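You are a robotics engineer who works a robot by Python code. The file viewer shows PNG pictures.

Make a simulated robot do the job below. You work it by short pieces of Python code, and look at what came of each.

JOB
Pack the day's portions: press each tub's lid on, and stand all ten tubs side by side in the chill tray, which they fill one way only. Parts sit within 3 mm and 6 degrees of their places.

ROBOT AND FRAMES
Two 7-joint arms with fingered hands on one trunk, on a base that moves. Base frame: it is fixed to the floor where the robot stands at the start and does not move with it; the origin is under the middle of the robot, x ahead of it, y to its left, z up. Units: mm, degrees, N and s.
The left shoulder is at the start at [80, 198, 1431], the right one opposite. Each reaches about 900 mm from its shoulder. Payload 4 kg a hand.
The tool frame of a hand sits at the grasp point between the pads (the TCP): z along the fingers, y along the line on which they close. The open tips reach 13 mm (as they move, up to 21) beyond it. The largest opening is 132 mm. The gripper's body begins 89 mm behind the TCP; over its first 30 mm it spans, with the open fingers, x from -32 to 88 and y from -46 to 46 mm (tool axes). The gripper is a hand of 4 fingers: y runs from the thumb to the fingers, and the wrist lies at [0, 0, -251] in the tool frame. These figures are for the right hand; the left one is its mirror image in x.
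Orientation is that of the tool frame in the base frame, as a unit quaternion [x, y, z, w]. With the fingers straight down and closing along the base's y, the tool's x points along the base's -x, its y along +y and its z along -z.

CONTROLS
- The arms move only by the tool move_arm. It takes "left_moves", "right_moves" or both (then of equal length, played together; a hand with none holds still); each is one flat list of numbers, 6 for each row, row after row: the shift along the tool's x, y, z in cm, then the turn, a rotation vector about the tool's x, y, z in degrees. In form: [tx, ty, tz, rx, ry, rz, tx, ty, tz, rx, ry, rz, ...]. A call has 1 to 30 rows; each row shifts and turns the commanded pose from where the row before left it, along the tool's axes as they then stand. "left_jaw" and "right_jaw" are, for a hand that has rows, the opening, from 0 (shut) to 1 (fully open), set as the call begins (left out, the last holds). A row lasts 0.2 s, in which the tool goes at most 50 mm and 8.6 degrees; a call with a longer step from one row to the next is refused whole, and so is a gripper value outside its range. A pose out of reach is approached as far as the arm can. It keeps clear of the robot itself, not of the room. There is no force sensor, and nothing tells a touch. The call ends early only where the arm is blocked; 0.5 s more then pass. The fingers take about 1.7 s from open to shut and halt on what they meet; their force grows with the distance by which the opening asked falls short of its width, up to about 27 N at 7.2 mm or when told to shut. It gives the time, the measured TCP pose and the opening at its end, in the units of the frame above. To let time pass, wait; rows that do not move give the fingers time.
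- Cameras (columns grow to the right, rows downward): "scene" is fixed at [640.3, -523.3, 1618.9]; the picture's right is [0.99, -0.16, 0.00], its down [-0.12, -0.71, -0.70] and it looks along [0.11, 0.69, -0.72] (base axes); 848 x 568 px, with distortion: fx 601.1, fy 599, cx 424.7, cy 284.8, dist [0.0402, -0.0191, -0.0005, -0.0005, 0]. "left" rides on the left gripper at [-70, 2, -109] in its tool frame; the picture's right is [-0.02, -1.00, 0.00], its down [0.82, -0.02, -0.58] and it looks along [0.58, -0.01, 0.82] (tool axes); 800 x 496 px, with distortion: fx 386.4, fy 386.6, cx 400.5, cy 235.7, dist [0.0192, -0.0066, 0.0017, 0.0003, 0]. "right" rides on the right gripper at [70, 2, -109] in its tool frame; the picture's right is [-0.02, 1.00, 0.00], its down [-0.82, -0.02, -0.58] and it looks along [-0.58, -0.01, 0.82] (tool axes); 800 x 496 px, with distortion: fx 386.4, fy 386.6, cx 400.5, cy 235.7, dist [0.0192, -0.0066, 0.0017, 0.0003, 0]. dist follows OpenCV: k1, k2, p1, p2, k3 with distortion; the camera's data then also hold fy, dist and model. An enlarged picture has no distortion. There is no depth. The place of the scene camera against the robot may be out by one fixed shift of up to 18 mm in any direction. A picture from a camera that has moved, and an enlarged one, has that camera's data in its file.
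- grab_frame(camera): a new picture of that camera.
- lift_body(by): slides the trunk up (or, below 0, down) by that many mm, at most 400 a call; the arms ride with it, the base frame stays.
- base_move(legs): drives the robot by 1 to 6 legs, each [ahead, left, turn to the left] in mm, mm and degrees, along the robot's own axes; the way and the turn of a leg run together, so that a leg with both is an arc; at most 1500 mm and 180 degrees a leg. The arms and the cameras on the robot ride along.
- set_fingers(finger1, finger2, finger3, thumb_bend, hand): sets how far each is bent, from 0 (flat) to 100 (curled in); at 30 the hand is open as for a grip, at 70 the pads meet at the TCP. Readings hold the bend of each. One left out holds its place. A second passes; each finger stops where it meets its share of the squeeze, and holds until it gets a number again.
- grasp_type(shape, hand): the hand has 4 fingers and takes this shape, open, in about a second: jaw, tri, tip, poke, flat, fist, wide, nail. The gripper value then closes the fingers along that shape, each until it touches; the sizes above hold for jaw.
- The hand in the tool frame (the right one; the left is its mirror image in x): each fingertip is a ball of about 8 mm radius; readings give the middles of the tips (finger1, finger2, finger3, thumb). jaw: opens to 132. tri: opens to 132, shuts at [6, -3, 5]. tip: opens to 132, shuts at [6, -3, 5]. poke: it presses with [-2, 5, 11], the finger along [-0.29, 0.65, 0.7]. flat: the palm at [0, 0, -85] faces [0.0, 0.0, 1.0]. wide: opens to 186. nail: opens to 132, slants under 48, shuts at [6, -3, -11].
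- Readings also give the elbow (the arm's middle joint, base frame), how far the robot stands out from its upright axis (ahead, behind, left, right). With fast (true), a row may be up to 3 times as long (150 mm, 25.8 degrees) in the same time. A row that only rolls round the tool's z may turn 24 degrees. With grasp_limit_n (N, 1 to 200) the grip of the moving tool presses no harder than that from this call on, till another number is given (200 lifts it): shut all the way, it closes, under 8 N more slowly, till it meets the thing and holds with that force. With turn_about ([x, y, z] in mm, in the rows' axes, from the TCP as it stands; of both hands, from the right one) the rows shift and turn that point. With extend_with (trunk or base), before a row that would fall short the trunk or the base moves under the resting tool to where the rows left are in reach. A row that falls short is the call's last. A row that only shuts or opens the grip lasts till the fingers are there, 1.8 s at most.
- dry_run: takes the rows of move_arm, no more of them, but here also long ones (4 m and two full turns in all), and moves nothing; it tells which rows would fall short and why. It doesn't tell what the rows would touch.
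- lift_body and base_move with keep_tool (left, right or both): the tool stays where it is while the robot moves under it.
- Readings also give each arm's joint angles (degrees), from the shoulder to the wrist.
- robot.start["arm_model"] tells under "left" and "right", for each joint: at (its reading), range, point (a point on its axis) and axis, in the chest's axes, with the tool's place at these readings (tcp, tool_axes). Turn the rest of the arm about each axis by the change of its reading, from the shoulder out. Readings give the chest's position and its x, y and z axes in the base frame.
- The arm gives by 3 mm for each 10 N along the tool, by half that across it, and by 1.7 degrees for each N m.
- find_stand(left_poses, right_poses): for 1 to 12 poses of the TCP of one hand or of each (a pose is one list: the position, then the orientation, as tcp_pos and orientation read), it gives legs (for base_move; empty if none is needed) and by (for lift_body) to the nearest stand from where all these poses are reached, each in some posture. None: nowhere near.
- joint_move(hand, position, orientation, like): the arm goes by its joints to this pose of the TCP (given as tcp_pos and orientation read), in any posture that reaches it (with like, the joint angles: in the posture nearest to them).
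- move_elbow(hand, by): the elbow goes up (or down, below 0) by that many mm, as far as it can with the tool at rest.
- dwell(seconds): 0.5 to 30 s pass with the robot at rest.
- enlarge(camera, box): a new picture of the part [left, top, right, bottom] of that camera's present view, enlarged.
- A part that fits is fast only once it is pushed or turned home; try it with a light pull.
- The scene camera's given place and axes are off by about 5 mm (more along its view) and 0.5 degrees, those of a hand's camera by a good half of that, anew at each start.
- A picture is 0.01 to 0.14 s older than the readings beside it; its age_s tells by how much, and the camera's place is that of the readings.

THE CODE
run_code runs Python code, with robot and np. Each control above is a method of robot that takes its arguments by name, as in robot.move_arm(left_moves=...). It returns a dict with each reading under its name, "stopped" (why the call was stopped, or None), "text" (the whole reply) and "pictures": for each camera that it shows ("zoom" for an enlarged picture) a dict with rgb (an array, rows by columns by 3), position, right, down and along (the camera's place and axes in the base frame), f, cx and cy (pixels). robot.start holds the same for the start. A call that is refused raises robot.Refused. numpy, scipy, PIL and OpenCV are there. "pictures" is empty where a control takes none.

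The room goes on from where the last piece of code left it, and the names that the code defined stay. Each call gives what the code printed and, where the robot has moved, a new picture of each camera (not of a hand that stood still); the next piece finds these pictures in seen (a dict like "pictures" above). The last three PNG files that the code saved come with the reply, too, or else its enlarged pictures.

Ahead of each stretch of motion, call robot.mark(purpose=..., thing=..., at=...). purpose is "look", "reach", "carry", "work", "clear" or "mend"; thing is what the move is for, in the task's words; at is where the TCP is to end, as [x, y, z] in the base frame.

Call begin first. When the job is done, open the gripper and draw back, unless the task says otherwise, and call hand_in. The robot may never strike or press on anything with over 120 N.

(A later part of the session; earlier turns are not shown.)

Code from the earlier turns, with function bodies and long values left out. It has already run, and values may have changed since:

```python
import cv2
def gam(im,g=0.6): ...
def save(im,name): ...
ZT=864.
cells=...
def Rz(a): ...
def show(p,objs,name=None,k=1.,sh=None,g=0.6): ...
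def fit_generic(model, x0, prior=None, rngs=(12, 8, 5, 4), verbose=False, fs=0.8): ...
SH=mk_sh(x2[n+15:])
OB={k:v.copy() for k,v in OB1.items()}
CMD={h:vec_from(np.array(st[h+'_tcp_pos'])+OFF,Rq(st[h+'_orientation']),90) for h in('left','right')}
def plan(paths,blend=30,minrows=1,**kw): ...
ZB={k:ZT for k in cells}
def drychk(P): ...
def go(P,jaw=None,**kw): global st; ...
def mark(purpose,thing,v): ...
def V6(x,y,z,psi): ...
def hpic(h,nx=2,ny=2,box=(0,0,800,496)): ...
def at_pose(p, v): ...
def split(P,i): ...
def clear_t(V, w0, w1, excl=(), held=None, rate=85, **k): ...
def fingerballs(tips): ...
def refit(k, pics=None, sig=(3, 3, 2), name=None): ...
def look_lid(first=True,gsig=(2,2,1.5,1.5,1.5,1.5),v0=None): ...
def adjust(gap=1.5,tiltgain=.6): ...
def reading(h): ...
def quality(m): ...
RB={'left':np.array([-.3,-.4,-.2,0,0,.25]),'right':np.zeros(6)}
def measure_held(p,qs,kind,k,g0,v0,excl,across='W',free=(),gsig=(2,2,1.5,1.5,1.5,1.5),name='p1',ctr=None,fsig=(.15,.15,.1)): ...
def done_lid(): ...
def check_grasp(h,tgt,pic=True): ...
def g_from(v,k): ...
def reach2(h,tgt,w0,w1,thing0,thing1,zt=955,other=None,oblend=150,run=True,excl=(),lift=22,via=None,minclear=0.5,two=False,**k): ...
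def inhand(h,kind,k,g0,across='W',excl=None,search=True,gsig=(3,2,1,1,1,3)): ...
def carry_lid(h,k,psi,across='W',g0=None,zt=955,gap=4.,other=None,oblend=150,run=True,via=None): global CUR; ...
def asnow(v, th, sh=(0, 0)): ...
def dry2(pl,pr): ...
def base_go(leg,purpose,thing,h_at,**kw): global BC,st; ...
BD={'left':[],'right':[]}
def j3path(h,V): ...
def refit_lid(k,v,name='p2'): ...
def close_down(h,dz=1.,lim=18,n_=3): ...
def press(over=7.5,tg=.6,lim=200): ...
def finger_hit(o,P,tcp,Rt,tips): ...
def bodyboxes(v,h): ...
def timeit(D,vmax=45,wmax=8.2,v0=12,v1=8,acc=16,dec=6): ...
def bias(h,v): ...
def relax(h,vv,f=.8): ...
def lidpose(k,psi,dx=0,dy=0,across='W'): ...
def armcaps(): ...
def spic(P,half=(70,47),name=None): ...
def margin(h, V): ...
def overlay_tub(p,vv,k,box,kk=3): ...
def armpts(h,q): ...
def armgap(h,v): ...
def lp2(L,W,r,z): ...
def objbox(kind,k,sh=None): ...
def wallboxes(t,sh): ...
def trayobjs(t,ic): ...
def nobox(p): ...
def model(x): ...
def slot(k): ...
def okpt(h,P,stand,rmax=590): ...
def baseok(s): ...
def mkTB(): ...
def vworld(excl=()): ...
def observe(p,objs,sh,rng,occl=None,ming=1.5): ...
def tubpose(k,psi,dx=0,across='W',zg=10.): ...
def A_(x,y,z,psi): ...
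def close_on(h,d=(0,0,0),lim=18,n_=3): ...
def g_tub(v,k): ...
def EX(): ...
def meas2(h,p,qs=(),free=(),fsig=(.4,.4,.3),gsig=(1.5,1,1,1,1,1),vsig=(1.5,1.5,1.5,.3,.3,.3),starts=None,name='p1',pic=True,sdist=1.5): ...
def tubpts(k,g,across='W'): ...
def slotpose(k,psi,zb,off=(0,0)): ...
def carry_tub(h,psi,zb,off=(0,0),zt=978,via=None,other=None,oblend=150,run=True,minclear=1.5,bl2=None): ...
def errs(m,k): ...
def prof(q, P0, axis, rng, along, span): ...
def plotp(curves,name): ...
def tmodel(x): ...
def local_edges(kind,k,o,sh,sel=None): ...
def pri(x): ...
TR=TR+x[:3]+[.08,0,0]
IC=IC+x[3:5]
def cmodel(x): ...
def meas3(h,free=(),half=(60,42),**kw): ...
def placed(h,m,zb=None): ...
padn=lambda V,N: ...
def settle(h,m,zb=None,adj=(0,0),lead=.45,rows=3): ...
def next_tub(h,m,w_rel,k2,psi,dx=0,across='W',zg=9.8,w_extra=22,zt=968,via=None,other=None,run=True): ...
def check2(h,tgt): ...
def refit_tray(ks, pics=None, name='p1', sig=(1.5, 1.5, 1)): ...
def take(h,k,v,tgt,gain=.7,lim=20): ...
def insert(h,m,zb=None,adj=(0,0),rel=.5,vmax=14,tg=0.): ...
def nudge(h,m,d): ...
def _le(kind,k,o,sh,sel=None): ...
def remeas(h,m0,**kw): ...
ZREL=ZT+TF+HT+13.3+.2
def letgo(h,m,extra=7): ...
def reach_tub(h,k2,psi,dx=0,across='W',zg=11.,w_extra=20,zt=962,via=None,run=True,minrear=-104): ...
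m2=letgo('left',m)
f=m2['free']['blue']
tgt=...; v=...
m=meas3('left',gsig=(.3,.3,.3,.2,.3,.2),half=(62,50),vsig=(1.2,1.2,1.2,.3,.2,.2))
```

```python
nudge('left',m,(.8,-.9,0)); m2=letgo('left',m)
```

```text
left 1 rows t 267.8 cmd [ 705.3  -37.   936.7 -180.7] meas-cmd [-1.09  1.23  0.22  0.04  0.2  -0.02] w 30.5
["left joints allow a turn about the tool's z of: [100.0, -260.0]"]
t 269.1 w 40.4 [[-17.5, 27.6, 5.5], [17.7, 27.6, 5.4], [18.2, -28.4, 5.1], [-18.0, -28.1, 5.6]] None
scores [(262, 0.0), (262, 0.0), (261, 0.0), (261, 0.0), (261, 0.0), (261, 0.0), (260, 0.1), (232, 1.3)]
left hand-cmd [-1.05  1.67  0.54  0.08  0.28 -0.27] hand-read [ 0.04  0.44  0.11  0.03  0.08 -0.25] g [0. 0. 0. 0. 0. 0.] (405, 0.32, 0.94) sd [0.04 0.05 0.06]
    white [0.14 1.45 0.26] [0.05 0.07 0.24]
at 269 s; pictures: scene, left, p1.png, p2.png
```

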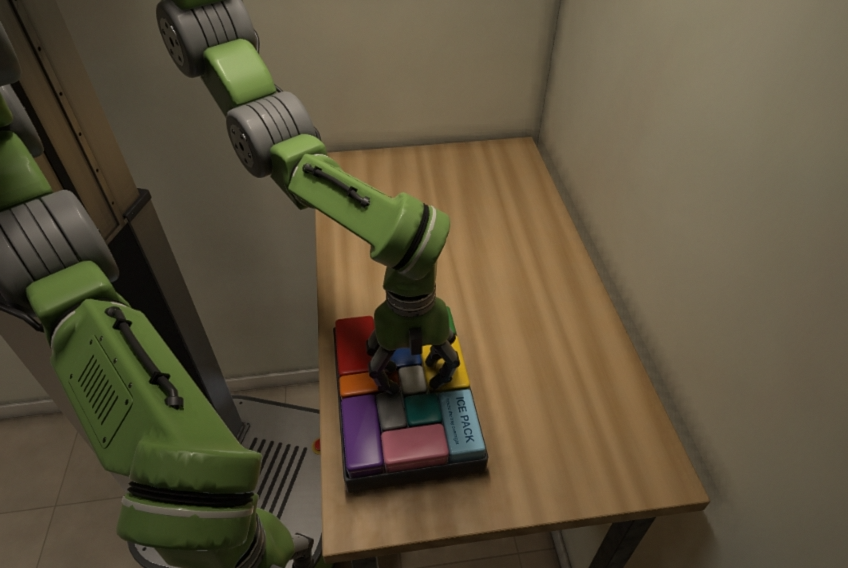

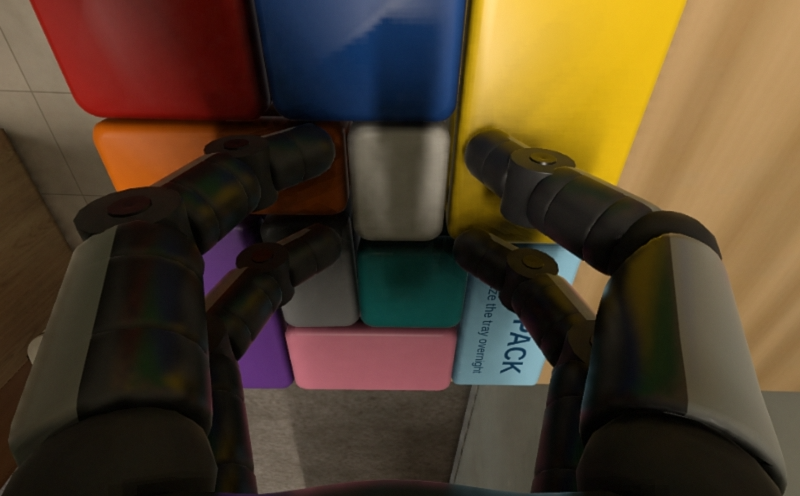

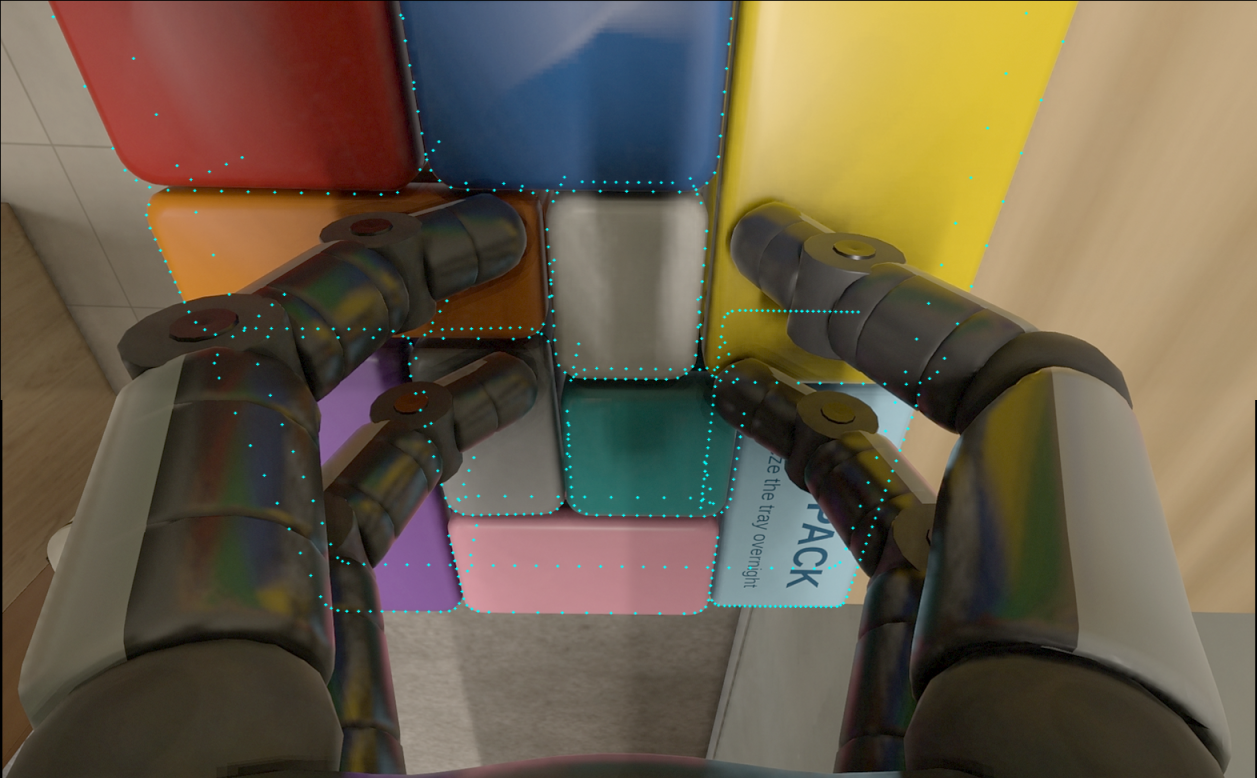

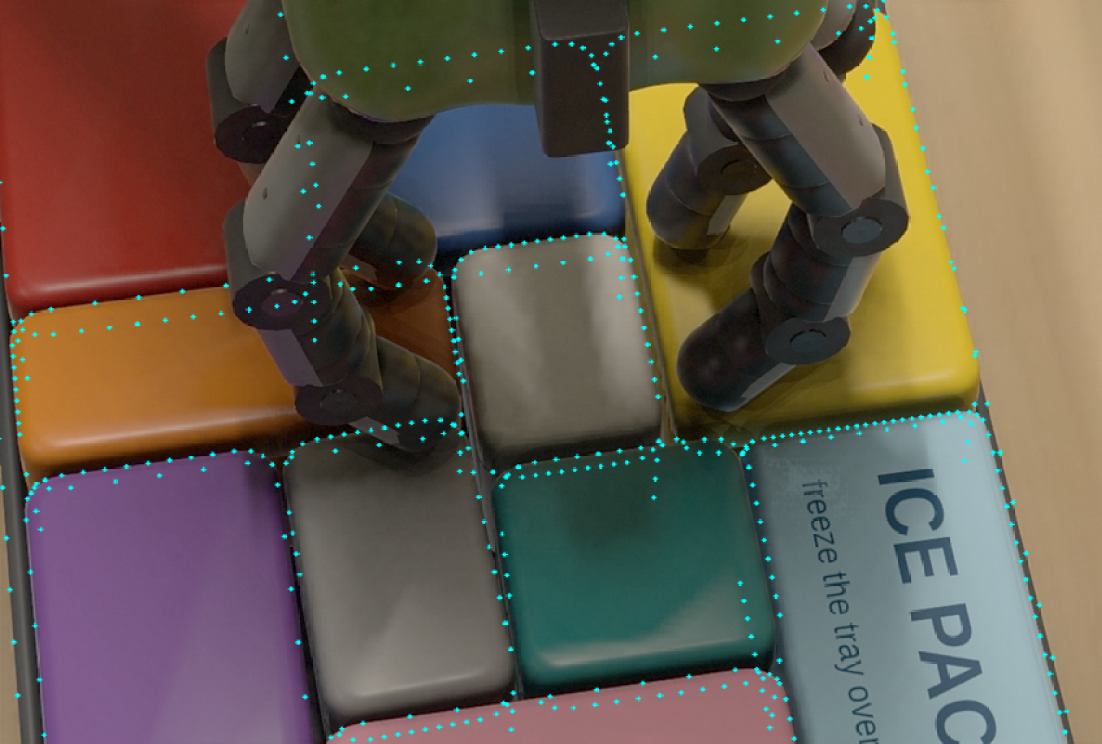

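```python
c=CMD['left'].copy(); up=c+[0,0,45,0,0,0]; end=V6(735,150,1025,-180)
P=plan({'left':[up,end]},blend={'left':[(20,50)]},v0=12,v1=8); dr=drychk(P); print(dr,margin('left',P['left']),P['left'][:3,:3].round(1))
if 'every row' in dr:
    mark('clear','white tub',end); A,B=split(P,1); go(A); go(B,jaw={'left':1.})
    allk=list(cells); qs=refit_tray(allk)
    p=hpic('left',3,3); save(cv2.resize(gam(p['rgb'],.7),None,fx=.6,fy=.6,interpolation=cv2.INTER_AREA),'p2')
    q=spic([TR[0],TR[1],ZT+45],(100,100)); save(cv2.resize(gam(q['rgb'],.7),None,fx=1.5,fy=1.5,interpolation=cv2.INTER_CUBIC),'p3')
```

```text
every row is in reach {'rear': -81, 'j7': (-77, -71), 'short': 0.0, 'j6': -153} [[705.3 -37.  936.7]
 [705.3 -37.  954.4]
 [707.4 -23.9 980.1]]
left 1 rows t 269.7 cmd [ 705.3  -37.   954.4 -180.7] meas-cmd [-3.69 -0.17  2.22  0.04  0.12 -0.1 ] w 40.7
["left joints allow a turn about the tool's z of: [100.0, -260.0]"]
left 9 rows t 272.0 cmd [ 735.  150. 1025. -180.] meas-cmd [ 0.5  -0.2   1.9  -0.16  0.24 -0.08] w 131.7
["left joints allow a turn about the tool's z of: [100.0, -260.0]"]
(523, 0.2, 0.97)
pink moved [ 0.01  0.   -0.02] sd [0.05 0.05 0.13] off slot [ 0.12 -0.79  0.07]
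blue moved [-0.02 -0.   -0.02] sd [0.06 0.07 0.21] off slot [0.94 0.56 0.34]
gray moved [ 0.01 -0.   -0.01] sd [0.05 0.06 0.17] off slot [ 0.76 -0.22  2.37]
white moved [ 0.11 -0.01  0.25] sd [0.05 0.06 0.25] off slot [0.25 1.44 0.51]
green moved [-0.06 -0.14 -0.02] sd [0.08 0.08 0.13] off slot [ 0.23 -0.18  0.15]
purple moved [0.56 0.01 0.83] sd [0.07 0.09 0.12] off slot [ 1.1  -0.97  1.15]
yellow moved [ 0.01  0.01 -0.03] sd [0.07 0.08 0.15] off slot [0.67 0.91 0.05]
red moved [-0.   -0.05  0.  ] sd [0.05 0.09 0.1 ] off slot [ 0.29 -0.73 -0.31]
teal moved [ 0.01  0.11 -0.07] sd [0.05 0.06 0.21] off slot [ 2.17  0.01 -0.11]
orange moved [-0.18  0.01 -0.06] sd [0.05 0.07 0.18] off slot [0.07 0.59 0.23]
at 272 s; pictures: scene, left, p1.png, p2.png, p3.png
```

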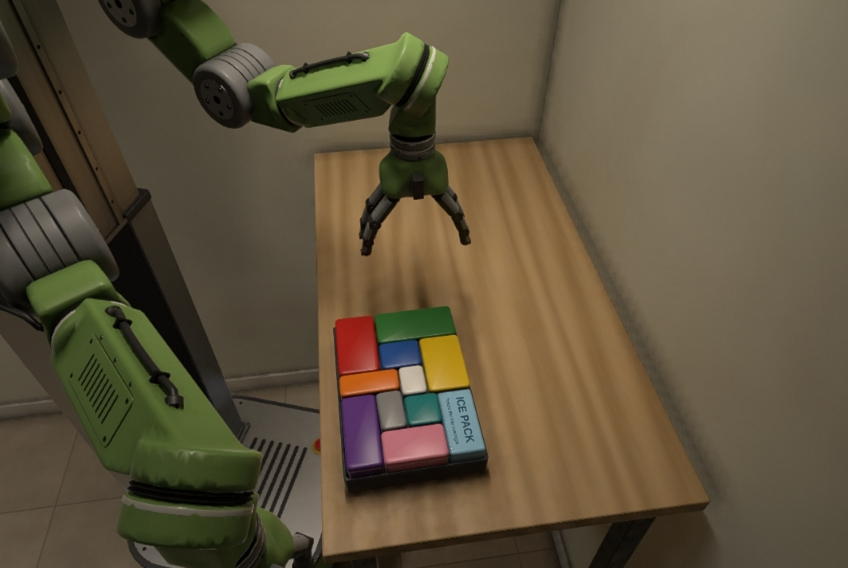

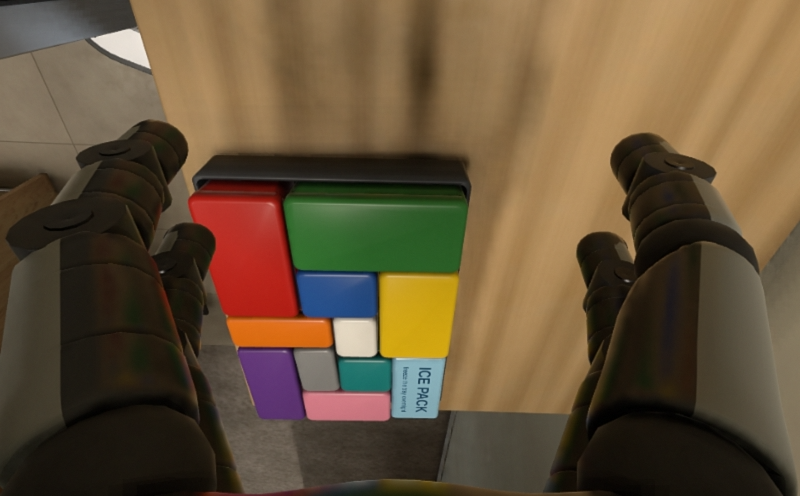

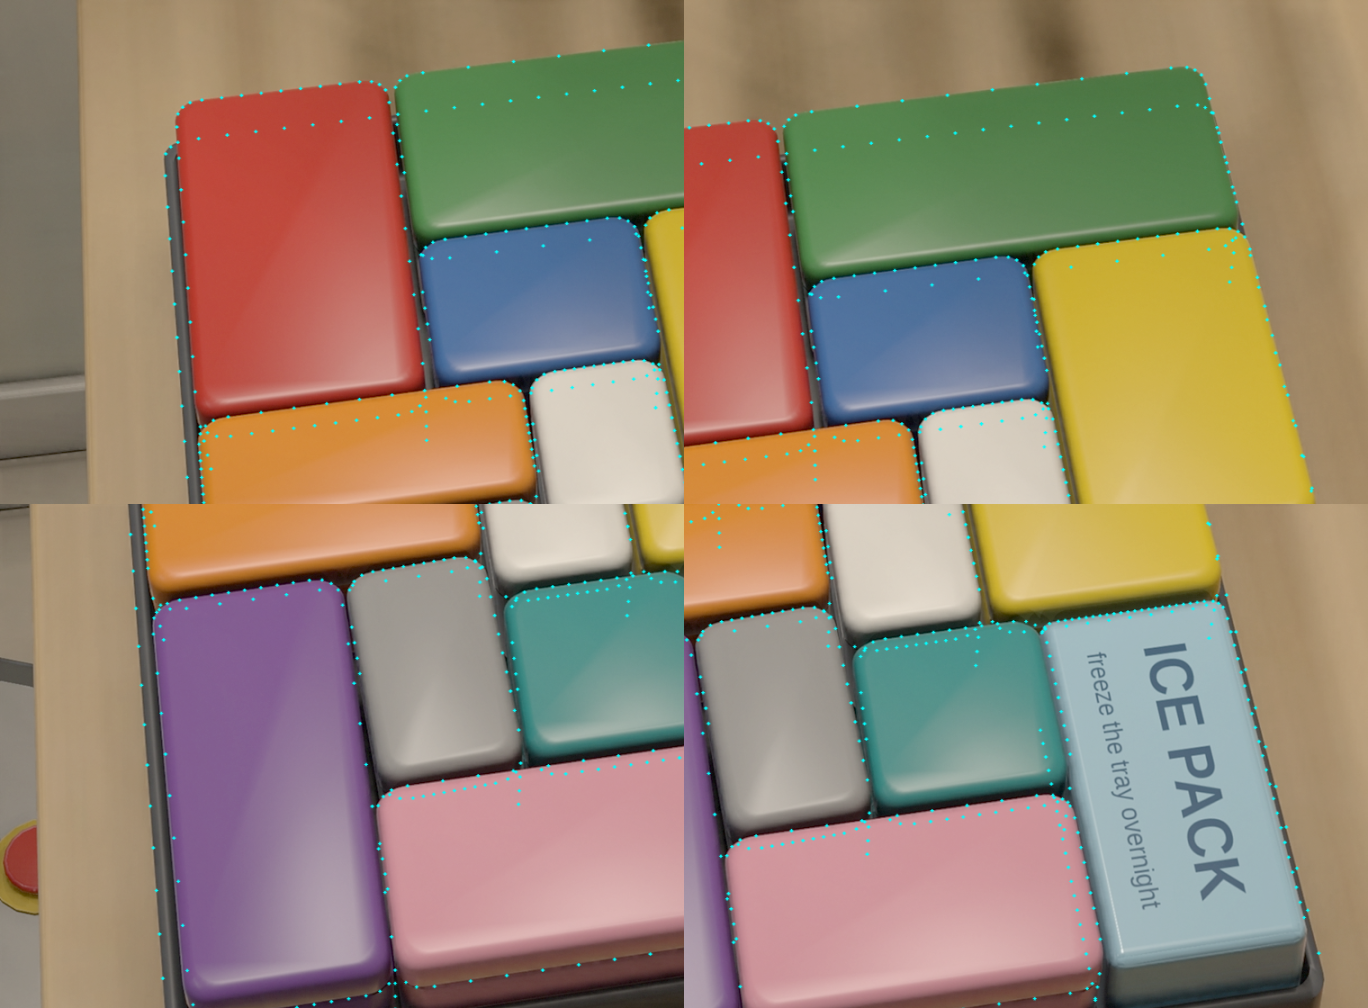

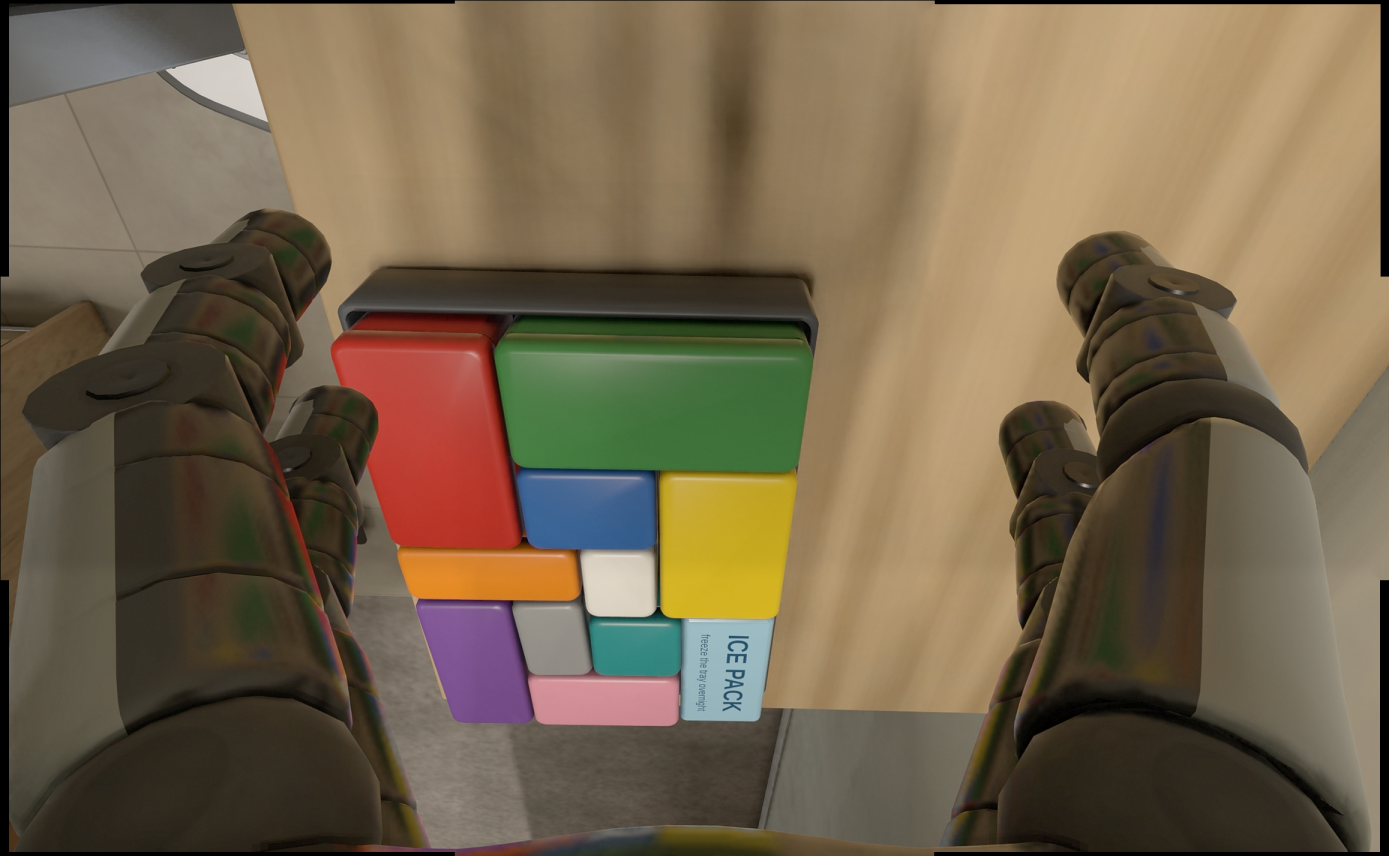

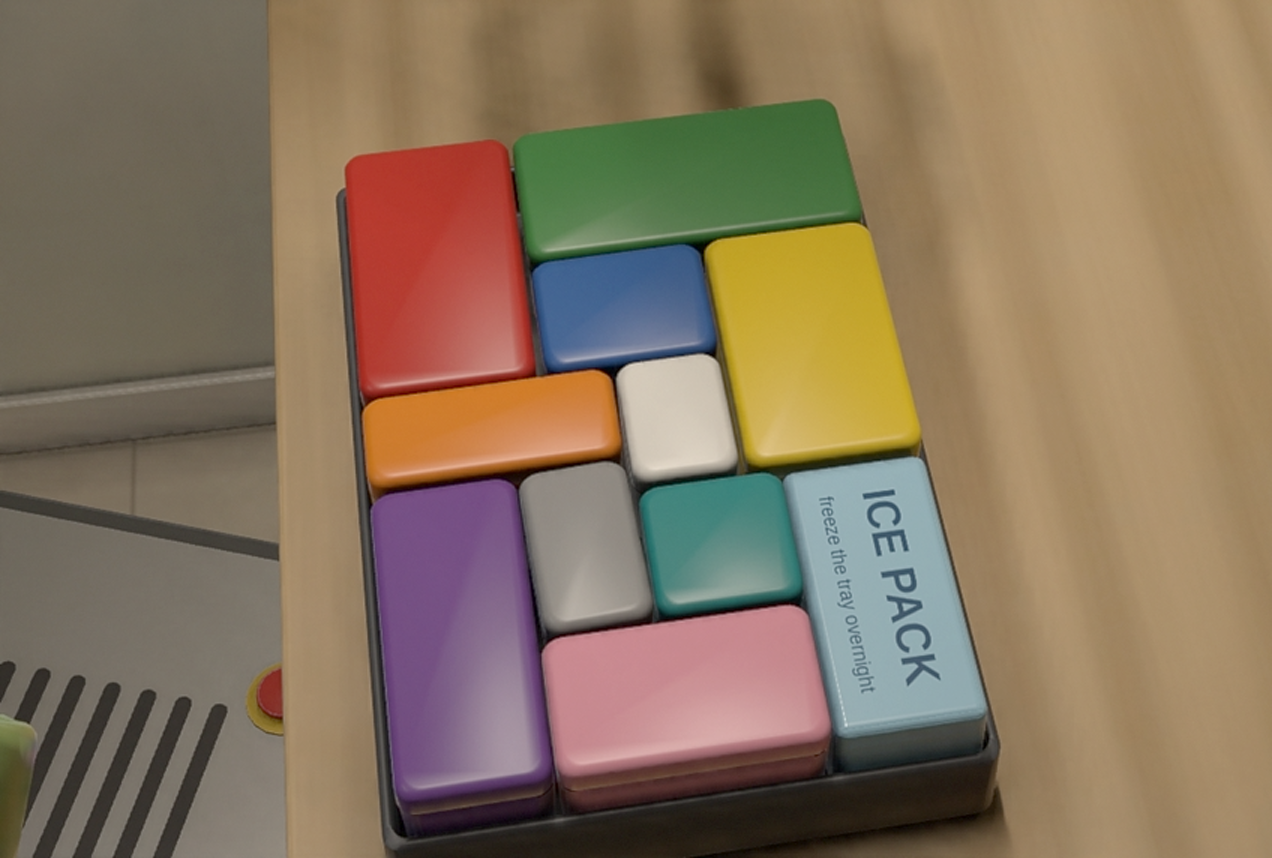

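```python
ph=hpic('left',3,3,box=(170,140,490,440)); vr=reading('left')+RB['left']; OB['tub','purple']=slot('purple')+[.5,-1,.3]
def fmodel(x):
    ob=[('closed',k,np.array([OB['tub',k][0]+x[4*i],OB['tub',k][1]+x[4*i+1],ZB[k]+x[4*i+3]]),Rz(OB['tub',k][2]+x[4*i+2])) for i,k in enumerate(allk)]+trayobjs(TR+x[46:49],IC+x[49:51])
    return [(at_pose(ph,vr+x[40:46]),ob,SH,[])]+[(q_,ob,SH,[]) for q_ in qs]
sig=np.r_[[1.5,1.5,1,2]*10,2,2,2,.4,.4,.4,1,1,.3,1,1]
xh,_,_=fit_generic(lambda y:fmodel(np.r_[np.zeros(40),y,np.zeros(5)])[:1],np.zeros(6),prior=lambda y:y/sig[40:46],rngs=(20,14,10,7,5))
x,sd,e=fit_generic(fmodel,np.r_[np.zeros(40),xh,np.zeros(5)],prior=lambda x:x/sig,rngs=(6,4,3,3)); print(e,'hand',x[40:46].round(2),'tray',x[46:49].round(2),'ice',x[49:].round(2))
for i,k in enumerate(allk):
    d=OB['tub',k]+x[4*i:4*i+3]-slot(k)-x[46:49]; print('%-7s off %5.2f %5.2f  dist %.1f  turn %5.2f  height %5.2f'%(k,d[0],d[1],np.hypot(*d[:2]),d[2],x[4*i+3]))
mm=fmodel(x); a=show(mm[0][0],mm[0][1]); save(cv2.resize(a,None,fx=1200/a.shape[1],fy=1200/a.shape[1],interpolation=cv2.INTER_AREA),'p1')
q=spic([705,-85,ZT+58],(48,32)); save(gam(q['rgb'],.7),'p2')
```

```text
(988, 0.21, 0.98) hand [ 1.28  0.4  -1.04  0.    0.08 -0.31] tray [-0.06  0.07 -0.03] ice [-0.02  0.01]
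pink    off  0.16 -1.11  dist 1.1  turn  0.13  height  0.40
blue    off  1.03  0.27  dist 1.1  turn  0.41  height  0.26
gray    off  0.78 -0.55  dist 1.0  turn  2.39  height  0.39
white   off  0.22  1.05  dist 1.1  turn  0.50  height  0.45
green   off  0.32 -0.37  dist 0.5  turn  0.12  height  0.08
purple  off  0.62 -1.16  dist 1.3  turn  0.28  height  0.19
yellow  off  0.72  0.72  dist 1.0  turn  0.05  height  0.17
red     off  0.24 -0.75  dist 0.8  turn -0.19  height -0.02
teal    off  2.12 -0.28  dist 2.1  turn -0.04  height  0.36
orange  off  0.11  0.16  dist 0.2  turn  0.34  height  0.49
at 272 s; pictures: p1.png, p2.png
```

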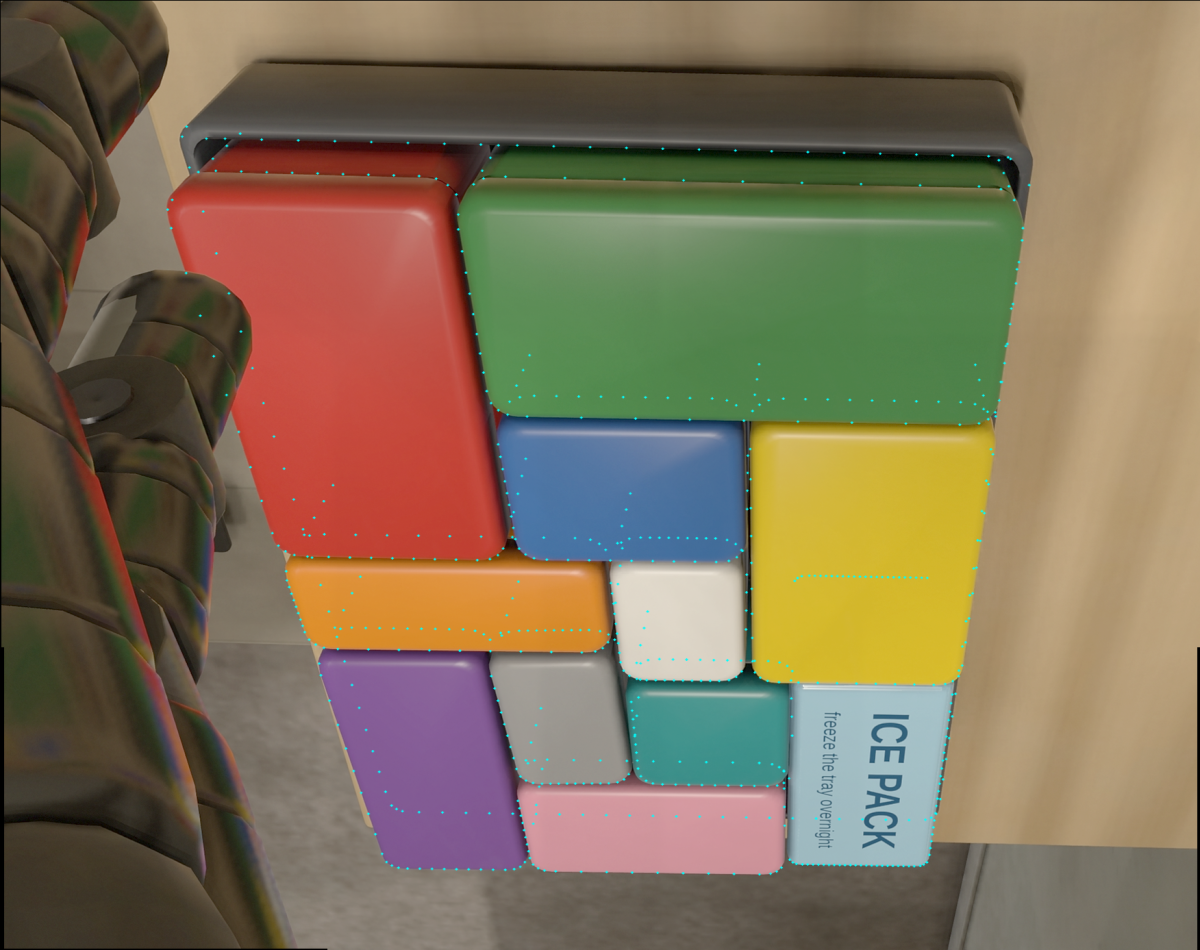

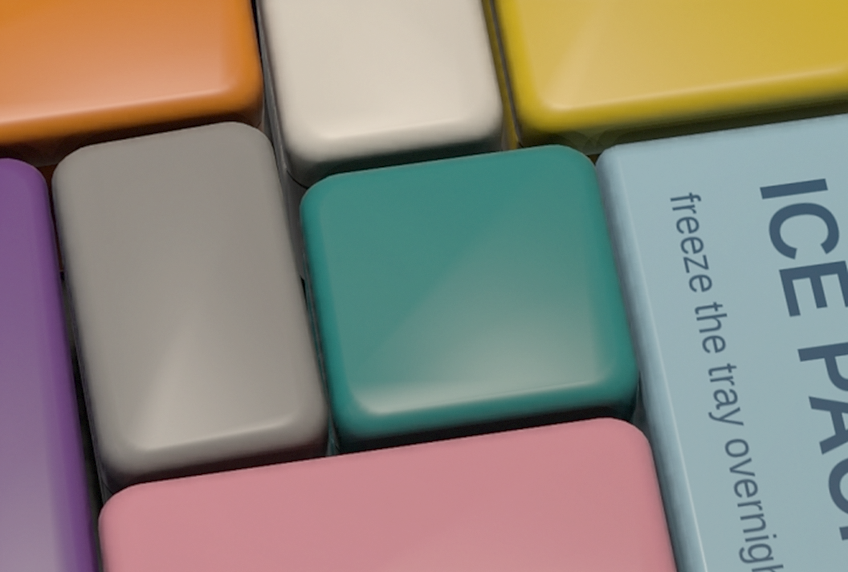

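Request:
hand_in()

```text
Handed in.
```

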